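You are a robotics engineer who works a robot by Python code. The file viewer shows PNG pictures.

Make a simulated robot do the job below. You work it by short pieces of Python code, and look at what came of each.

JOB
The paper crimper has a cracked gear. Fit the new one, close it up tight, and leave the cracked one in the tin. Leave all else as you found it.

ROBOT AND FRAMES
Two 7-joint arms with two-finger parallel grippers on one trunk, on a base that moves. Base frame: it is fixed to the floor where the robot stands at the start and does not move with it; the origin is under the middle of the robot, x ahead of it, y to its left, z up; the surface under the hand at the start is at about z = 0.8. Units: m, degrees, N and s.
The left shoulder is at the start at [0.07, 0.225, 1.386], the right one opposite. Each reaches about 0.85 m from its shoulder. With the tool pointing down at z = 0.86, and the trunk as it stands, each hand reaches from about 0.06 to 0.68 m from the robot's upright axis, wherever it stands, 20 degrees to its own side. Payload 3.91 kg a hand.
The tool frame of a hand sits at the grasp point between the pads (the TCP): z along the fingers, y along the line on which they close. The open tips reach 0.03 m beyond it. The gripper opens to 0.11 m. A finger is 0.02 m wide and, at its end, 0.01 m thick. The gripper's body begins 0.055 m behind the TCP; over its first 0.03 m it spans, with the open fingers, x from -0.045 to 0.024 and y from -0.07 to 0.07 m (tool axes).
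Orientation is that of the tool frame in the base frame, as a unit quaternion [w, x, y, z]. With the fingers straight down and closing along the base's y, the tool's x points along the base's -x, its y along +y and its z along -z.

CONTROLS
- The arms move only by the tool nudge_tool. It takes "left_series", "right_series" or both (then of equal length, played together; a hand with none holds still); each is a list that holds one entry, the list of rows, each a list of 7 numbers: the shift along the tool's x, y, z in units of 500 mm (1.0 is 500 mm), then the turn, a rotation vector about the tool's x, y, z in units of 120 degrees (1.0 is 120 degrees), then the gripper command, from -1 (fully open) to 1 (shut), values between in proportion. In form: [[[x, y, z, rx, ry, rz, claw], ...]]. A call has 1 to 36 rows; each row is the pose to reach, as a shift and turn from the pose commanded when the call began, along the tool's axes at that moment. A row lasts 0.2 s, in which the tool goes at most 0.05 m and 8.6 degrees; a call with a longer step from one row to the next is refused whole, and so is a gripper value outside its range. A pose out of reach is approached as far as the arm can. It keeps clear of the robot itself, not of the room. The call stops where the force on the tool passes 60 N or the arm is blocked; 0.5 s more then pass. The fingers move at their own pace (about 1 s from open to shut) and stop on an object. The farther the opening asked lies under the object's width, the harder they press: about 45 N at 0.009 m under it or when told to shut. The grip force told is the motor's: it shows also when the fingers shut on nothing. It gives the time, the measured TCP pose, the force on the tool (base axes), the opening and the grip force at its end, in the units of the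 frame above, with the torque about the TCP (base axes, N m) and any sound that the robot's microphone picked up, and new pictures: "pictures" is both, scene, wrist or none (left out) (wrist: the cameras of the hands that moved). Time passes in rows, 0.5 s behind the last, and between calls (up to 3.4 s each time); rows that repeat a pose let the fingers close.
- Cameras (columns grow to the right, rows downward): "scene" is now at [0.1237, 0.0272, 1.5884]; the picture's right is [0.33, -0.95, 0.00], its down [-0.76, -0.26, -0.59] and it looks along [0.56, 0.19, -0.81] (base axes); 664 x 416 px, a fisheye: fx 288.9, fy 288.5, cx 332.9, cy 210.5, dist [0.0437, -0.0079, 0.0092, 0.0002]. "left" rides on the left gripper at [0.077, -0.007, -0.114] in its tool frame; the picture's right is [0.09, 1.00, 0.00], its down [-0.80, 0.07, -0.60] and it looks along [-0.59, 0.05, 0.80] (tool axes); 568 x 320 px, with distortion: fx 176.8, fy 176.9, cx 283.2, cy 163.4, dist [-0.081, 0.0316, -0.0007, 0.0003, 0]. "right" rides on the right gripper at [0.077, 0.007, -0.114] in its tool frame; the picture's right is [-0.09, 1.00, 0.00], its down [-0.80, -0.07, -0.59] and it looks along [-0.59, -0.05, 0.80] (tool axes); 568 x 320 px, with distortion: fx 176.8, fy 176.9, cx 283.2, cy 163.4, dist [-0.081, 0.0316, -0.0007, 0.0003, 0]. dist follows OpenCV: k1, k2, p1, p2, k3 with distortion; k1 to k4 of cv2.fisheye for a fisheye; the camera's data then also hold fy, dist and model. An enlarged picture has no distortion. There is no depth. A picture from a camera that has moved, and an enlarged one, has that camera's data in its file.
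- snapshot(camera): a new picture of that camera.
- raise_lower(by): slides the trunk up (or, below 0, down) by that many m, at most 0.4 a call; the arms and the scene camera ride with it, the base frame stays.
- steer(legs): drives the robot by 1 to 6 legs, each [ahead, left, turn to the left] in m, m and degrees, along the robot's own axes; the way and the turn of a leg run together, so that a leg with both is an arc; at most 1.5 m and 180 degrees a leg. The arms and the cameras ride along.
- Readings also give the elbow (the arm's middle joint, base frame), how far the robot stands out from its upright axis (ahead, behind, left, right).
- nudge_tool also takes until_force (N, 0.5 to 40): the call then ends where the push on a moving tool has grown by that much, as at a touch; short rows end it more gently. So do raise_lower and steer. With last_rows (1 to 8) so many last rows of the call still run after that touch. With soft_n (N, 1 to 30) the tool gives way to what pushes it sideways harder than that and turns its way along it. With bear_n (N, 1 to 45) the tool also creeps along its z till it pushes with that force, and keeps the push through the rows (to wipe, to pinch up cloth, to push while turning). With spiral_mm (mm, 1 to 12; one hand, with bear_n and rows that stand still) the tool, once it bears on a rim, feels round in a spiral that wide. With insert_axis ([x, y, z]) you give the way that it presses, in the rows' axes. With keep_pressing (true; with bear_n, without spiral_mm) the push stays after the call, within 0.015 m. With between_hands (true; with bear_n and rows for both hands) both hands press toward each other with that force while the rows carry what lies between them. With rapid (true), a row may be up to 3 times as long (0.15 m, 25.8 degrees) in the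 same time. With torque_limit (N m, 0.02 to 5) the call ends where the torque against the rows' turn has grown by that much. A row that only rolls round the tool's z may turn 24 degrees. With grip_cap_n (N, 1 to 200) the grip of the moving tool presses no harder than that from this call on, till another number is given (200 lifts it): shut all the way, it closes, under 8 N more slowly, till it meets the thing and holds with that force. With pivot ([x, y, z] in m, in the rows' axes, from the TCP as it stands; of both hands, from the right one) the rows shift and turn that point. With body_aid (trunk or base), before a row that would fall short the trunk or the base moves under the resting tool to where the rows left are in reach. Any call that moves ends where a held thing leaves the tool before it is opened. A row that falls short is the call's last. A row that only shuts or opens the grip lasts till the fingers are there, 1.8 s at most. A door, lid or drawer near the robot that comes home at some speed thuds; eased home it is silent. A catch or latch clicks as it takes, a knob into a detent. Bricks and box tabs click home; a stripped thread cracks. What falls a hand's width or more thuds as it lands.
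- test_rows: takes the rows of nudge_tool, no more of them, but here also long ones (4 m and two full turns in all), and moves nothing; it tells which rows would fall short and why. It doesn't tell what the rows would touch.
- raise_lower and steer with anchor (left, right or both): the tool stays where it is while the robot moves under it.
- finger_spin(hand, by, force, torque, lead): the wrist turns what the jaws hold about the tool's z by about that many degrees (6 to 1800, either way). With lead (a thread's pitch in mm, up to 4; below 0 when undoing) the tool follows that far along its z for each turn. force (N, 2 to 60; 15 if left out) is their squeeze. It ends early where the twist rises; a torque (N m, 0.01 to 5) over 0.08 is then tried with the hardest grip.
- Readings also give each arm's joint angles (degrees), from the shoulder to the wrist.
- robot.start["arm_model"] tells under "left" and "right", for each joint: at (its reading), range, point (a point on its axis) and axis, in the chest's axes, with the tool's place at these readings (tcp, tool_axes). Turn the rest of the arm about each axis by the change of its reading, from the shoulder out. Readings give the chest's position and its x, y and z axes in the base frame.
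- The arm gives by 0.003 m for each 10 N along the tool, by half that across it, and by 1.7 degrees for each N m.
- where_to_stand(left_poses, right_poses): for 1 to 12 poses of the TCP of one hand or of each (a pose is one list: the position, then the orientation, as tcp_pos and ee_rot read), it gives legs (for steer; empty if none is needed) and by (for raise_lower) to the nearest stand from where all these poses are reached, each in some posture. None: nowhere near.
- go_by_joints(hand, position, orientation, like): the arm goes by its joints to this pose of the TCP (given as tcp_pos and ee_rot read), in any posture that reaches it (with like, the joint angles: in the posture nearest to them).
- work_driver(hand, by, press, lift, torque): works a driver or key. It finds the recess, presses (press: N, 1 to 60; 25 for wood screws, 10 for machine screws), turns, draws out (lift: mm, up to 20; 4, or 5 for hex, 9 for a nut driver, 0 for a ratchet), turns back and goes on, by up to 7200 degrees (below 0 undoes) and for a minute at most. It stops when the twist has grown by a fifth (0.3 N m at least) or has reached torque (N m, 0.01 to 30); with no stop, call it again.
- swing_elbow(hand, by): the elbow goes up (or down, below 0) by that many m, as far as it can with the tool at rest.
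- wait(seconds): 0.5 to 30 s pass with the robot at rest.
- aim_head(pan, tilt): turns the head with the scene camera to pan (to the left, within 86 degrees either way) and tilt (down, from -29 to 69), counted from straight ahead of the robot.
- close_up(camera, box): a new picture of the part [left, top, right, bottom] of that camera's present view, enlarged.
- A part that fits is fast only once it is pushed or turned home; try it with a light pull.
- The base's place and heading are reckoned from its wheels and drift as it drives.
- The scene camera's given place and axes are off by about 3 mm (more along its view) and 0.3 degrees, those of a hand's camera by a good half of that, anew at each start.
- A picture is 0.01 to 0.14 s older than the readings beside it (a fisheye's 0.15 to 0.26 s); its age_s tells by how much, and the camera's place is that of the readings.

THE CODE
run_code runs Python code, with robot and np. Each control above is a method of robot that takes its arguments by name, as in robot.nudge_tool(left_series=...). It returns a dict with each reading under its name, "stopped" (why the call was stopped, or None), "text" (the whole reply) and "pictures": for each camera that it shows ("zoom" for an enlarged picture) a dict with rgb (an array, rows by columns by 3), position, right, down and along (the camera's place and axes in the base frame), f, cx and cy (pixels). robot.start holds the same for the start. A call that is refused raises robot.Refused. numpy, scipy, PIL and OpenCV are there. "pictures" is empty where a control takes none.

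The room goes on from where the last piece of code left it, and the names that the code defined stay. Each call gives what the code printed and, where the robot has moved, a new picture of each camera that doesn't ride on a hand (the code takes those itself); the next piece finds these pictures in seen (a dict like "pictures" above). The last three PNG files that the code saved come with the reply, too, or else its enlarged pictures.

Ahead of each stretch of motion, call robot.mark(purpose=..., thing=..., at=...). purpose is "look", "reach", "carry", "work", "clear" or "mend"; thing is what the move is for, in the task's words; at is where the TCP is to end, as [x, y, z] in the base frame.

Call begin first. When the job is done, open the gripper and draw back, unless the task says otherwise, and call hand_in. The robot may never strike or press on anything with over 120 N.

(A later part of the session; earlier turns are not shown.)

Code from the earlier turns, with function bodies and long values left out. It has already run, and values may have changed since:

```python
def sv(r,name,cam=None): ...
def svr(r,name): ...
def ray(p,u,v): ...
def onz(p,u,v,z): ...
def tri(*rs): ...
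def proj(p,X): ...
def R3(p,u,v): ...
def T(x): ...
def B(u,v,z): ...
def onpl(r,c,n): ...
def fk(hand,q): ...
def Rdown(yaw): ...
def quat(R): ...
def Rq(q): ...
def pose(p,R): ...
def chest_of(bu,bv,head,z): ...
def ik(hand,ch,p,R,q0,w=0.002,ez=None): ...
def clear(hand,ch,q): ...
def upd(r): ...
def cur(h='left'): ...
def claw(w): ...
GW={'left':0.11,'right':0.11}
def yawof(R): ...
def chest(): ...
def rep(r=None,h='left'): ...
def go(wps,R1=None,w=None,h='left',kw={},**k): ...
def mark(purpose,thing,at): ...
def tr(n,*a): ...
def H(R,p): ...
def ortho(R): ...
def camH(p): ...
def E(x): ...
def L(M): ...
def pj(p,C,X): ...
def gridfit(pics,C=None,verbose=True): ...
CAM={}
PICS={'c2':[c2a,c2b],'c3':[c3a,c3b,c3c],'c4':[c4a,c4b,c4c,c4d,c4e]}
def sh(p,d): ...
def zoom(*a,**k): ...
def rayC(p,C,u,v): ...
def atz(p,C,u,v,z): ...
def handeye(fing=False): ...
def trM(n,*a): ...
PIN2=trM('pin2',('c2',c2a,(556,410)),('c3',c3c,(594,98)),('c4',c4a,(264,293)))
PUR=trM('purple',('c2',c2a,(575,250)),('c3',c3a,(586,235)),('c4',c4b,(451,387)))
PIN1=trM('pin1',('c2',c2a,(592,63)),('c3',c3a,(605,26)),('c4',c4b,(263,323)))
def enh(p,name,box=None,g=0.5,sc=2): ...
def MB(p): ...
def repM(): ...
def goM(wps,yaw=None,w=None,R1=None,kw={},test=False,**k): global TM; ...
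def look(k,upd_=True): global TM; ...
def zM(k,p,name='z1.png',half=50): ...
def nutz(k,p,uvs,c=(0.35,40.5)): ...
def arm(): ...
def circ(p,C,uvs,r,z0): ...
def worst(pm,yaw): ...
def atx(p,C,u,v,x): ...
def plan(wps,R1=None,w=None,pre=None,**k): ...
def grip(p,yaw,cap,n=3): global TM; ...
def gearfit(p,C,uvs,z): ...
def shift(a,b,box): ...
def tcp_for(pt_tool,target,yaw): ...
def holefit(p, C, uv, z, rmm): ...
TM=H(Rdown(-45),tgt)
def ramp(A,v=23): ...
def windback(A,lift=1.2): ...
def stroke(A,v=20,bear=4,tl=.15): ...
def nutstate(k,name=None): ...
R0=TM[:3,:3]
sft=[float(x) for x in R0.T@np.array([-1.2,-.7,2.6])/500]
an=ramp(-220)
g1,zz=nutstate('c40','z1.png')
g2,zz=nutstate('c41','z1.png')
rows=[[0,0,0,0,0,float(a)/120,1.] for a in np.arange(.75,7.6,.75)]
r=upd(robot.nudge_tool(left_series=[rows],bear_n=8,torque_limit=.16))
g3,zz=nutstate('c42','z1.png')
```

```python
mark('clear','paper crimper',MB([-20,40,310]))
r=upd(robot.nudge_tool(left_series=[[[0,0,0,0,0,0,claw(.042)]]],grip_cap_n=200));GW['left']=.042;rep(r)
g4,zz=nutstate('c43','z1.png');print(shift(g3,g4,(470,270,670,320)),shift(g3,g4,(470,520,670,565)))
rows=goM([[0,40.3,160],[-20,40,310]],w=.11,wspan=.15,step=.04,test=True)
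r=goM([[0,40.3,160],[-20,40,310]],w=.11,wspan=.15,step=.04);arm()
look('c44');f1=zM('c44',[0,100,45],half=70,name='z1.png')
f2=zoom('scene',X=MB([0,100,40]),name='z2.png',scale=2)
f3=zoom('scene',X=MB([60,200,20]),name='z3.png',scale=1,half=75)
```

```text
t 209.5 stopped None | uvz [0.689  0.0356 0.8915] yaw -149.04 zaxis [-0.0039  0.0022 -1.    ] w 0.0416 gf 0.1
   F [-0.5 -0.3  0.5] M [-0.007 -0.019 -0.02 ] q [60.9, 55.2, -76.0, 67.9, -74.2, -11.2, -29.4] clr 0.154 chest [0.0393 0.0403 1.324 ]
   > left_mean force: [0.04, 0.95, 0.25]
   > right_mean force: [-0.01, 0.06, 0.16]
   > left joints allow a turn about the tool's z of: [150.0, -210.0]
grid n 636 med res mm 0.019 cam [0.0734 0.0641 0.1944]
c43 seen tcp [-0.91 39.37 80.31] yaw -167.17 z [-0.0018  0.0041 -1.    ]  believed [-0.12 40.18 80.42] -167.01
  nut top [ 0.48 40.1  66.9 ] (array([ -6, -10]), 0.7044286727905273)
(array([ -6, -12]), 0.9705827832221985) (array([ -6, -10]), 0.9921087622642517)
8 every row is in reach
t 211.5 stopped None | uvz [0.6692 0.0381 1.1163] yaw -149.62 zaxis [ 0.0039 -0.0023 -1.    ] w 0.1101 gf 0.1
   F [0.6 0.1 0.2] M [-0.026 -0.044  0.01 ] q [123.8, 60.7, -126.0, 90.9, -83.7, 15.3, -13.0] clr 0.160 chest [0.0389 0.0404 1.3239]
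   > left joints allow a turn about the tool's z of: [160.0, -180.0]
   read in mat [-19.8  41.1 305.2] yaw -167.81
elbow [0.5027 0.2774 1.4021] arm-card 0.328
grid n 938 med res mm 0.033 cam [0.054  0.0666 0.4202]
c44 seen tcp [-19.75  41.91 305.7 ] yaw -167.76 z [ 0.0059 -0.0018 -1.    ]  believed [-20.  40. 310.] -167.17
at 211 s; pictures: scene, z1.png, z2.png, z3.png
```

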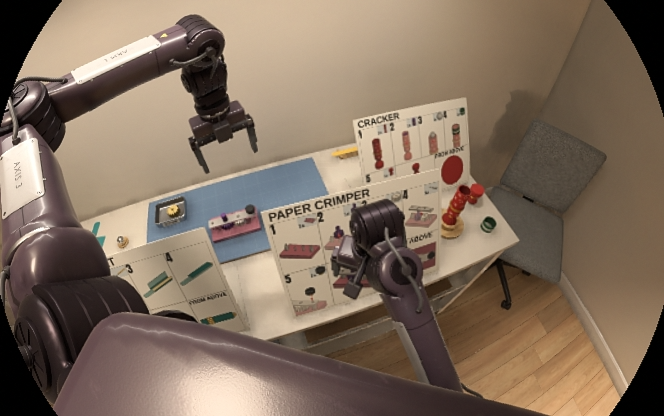

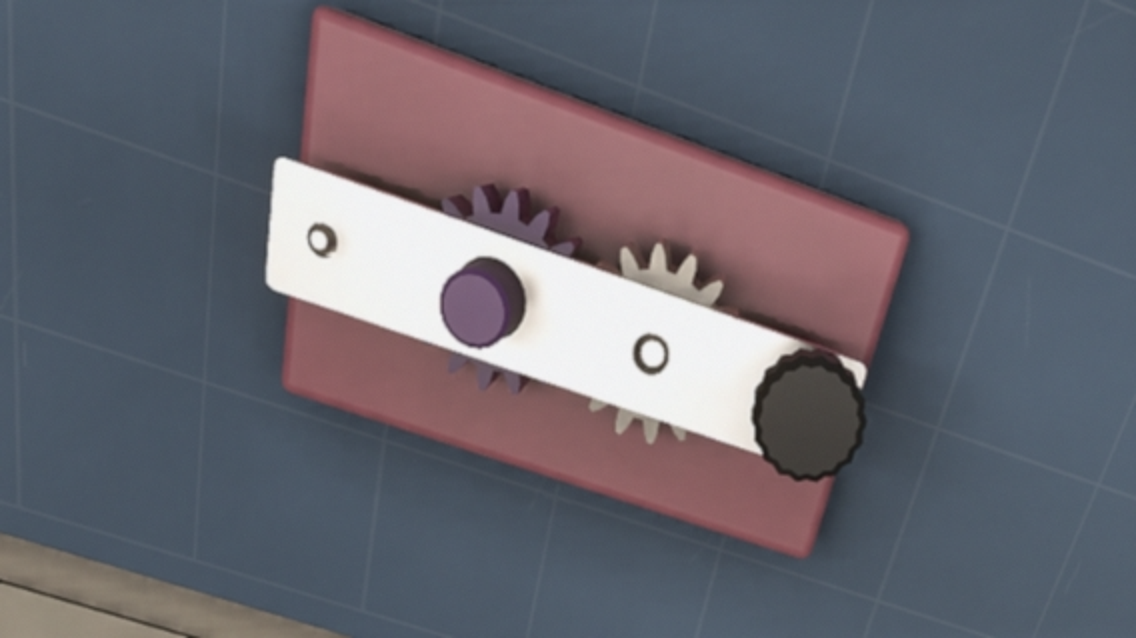

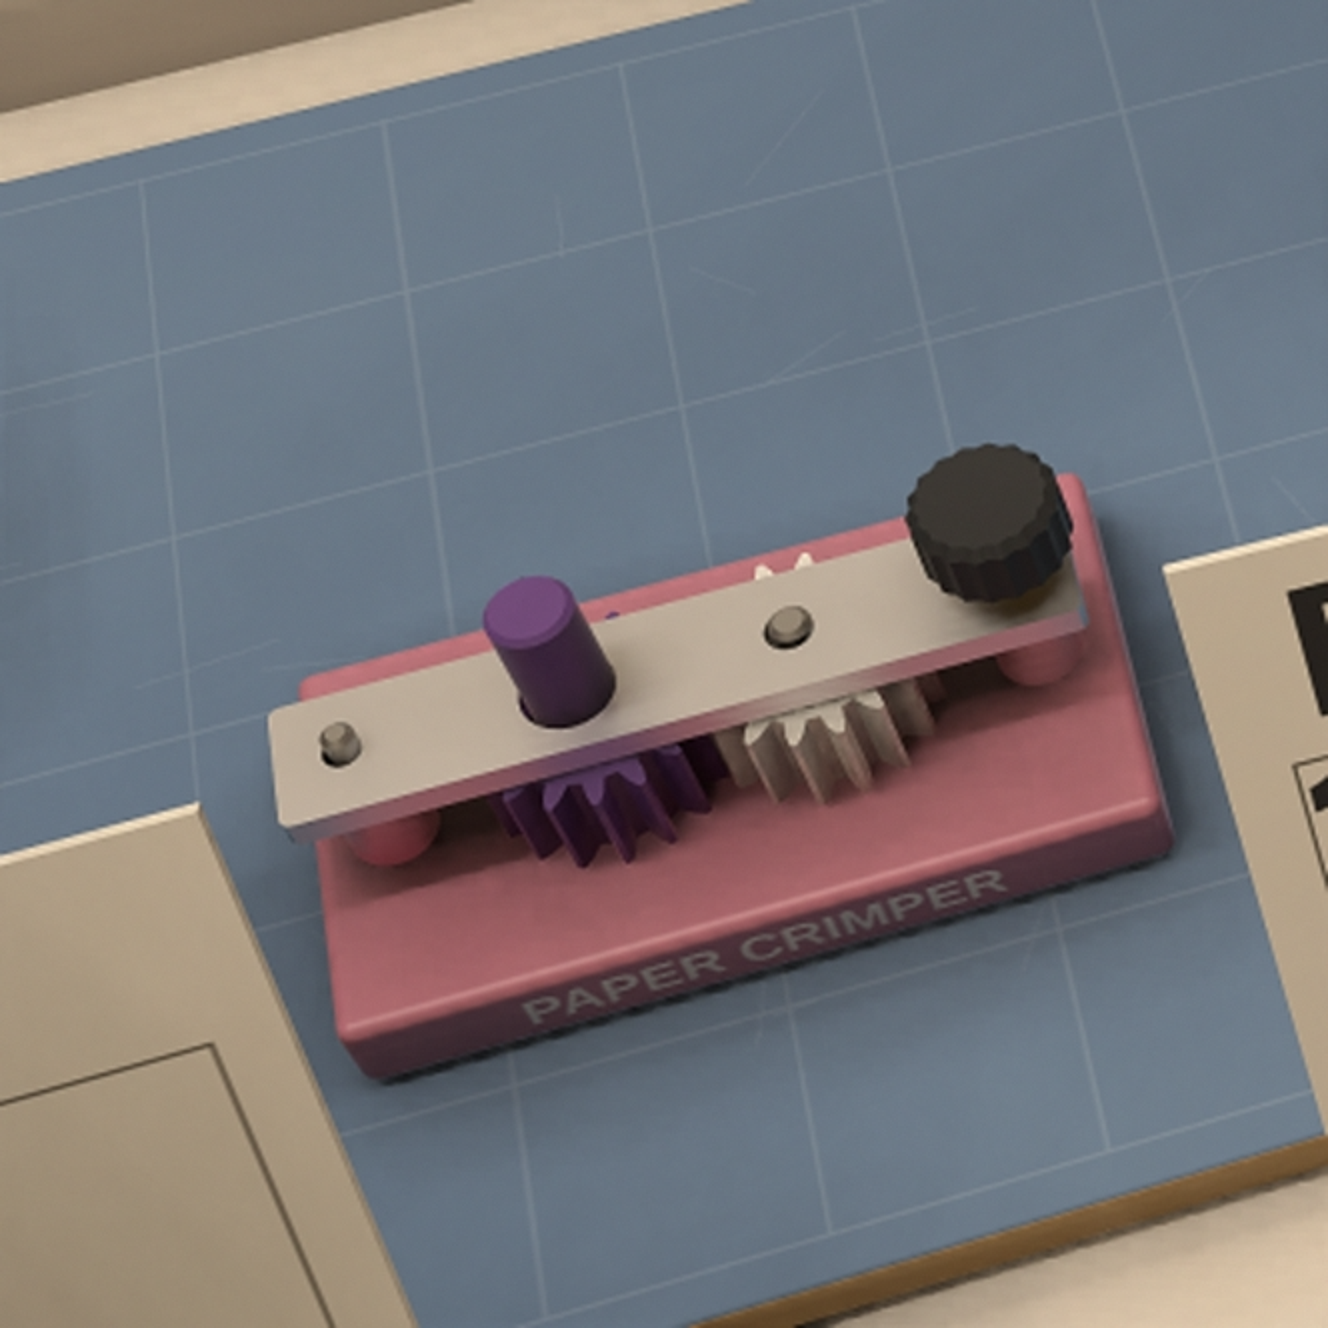

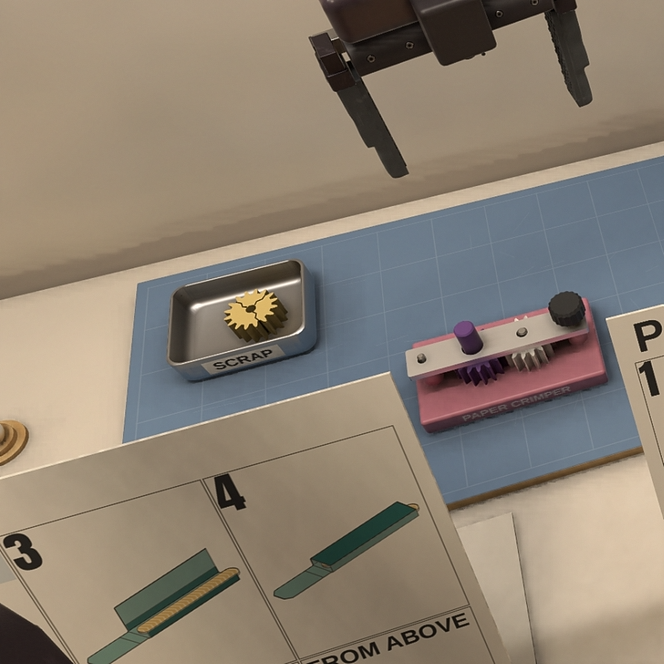

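Request:
hand_in()

```text
Handed in.
```

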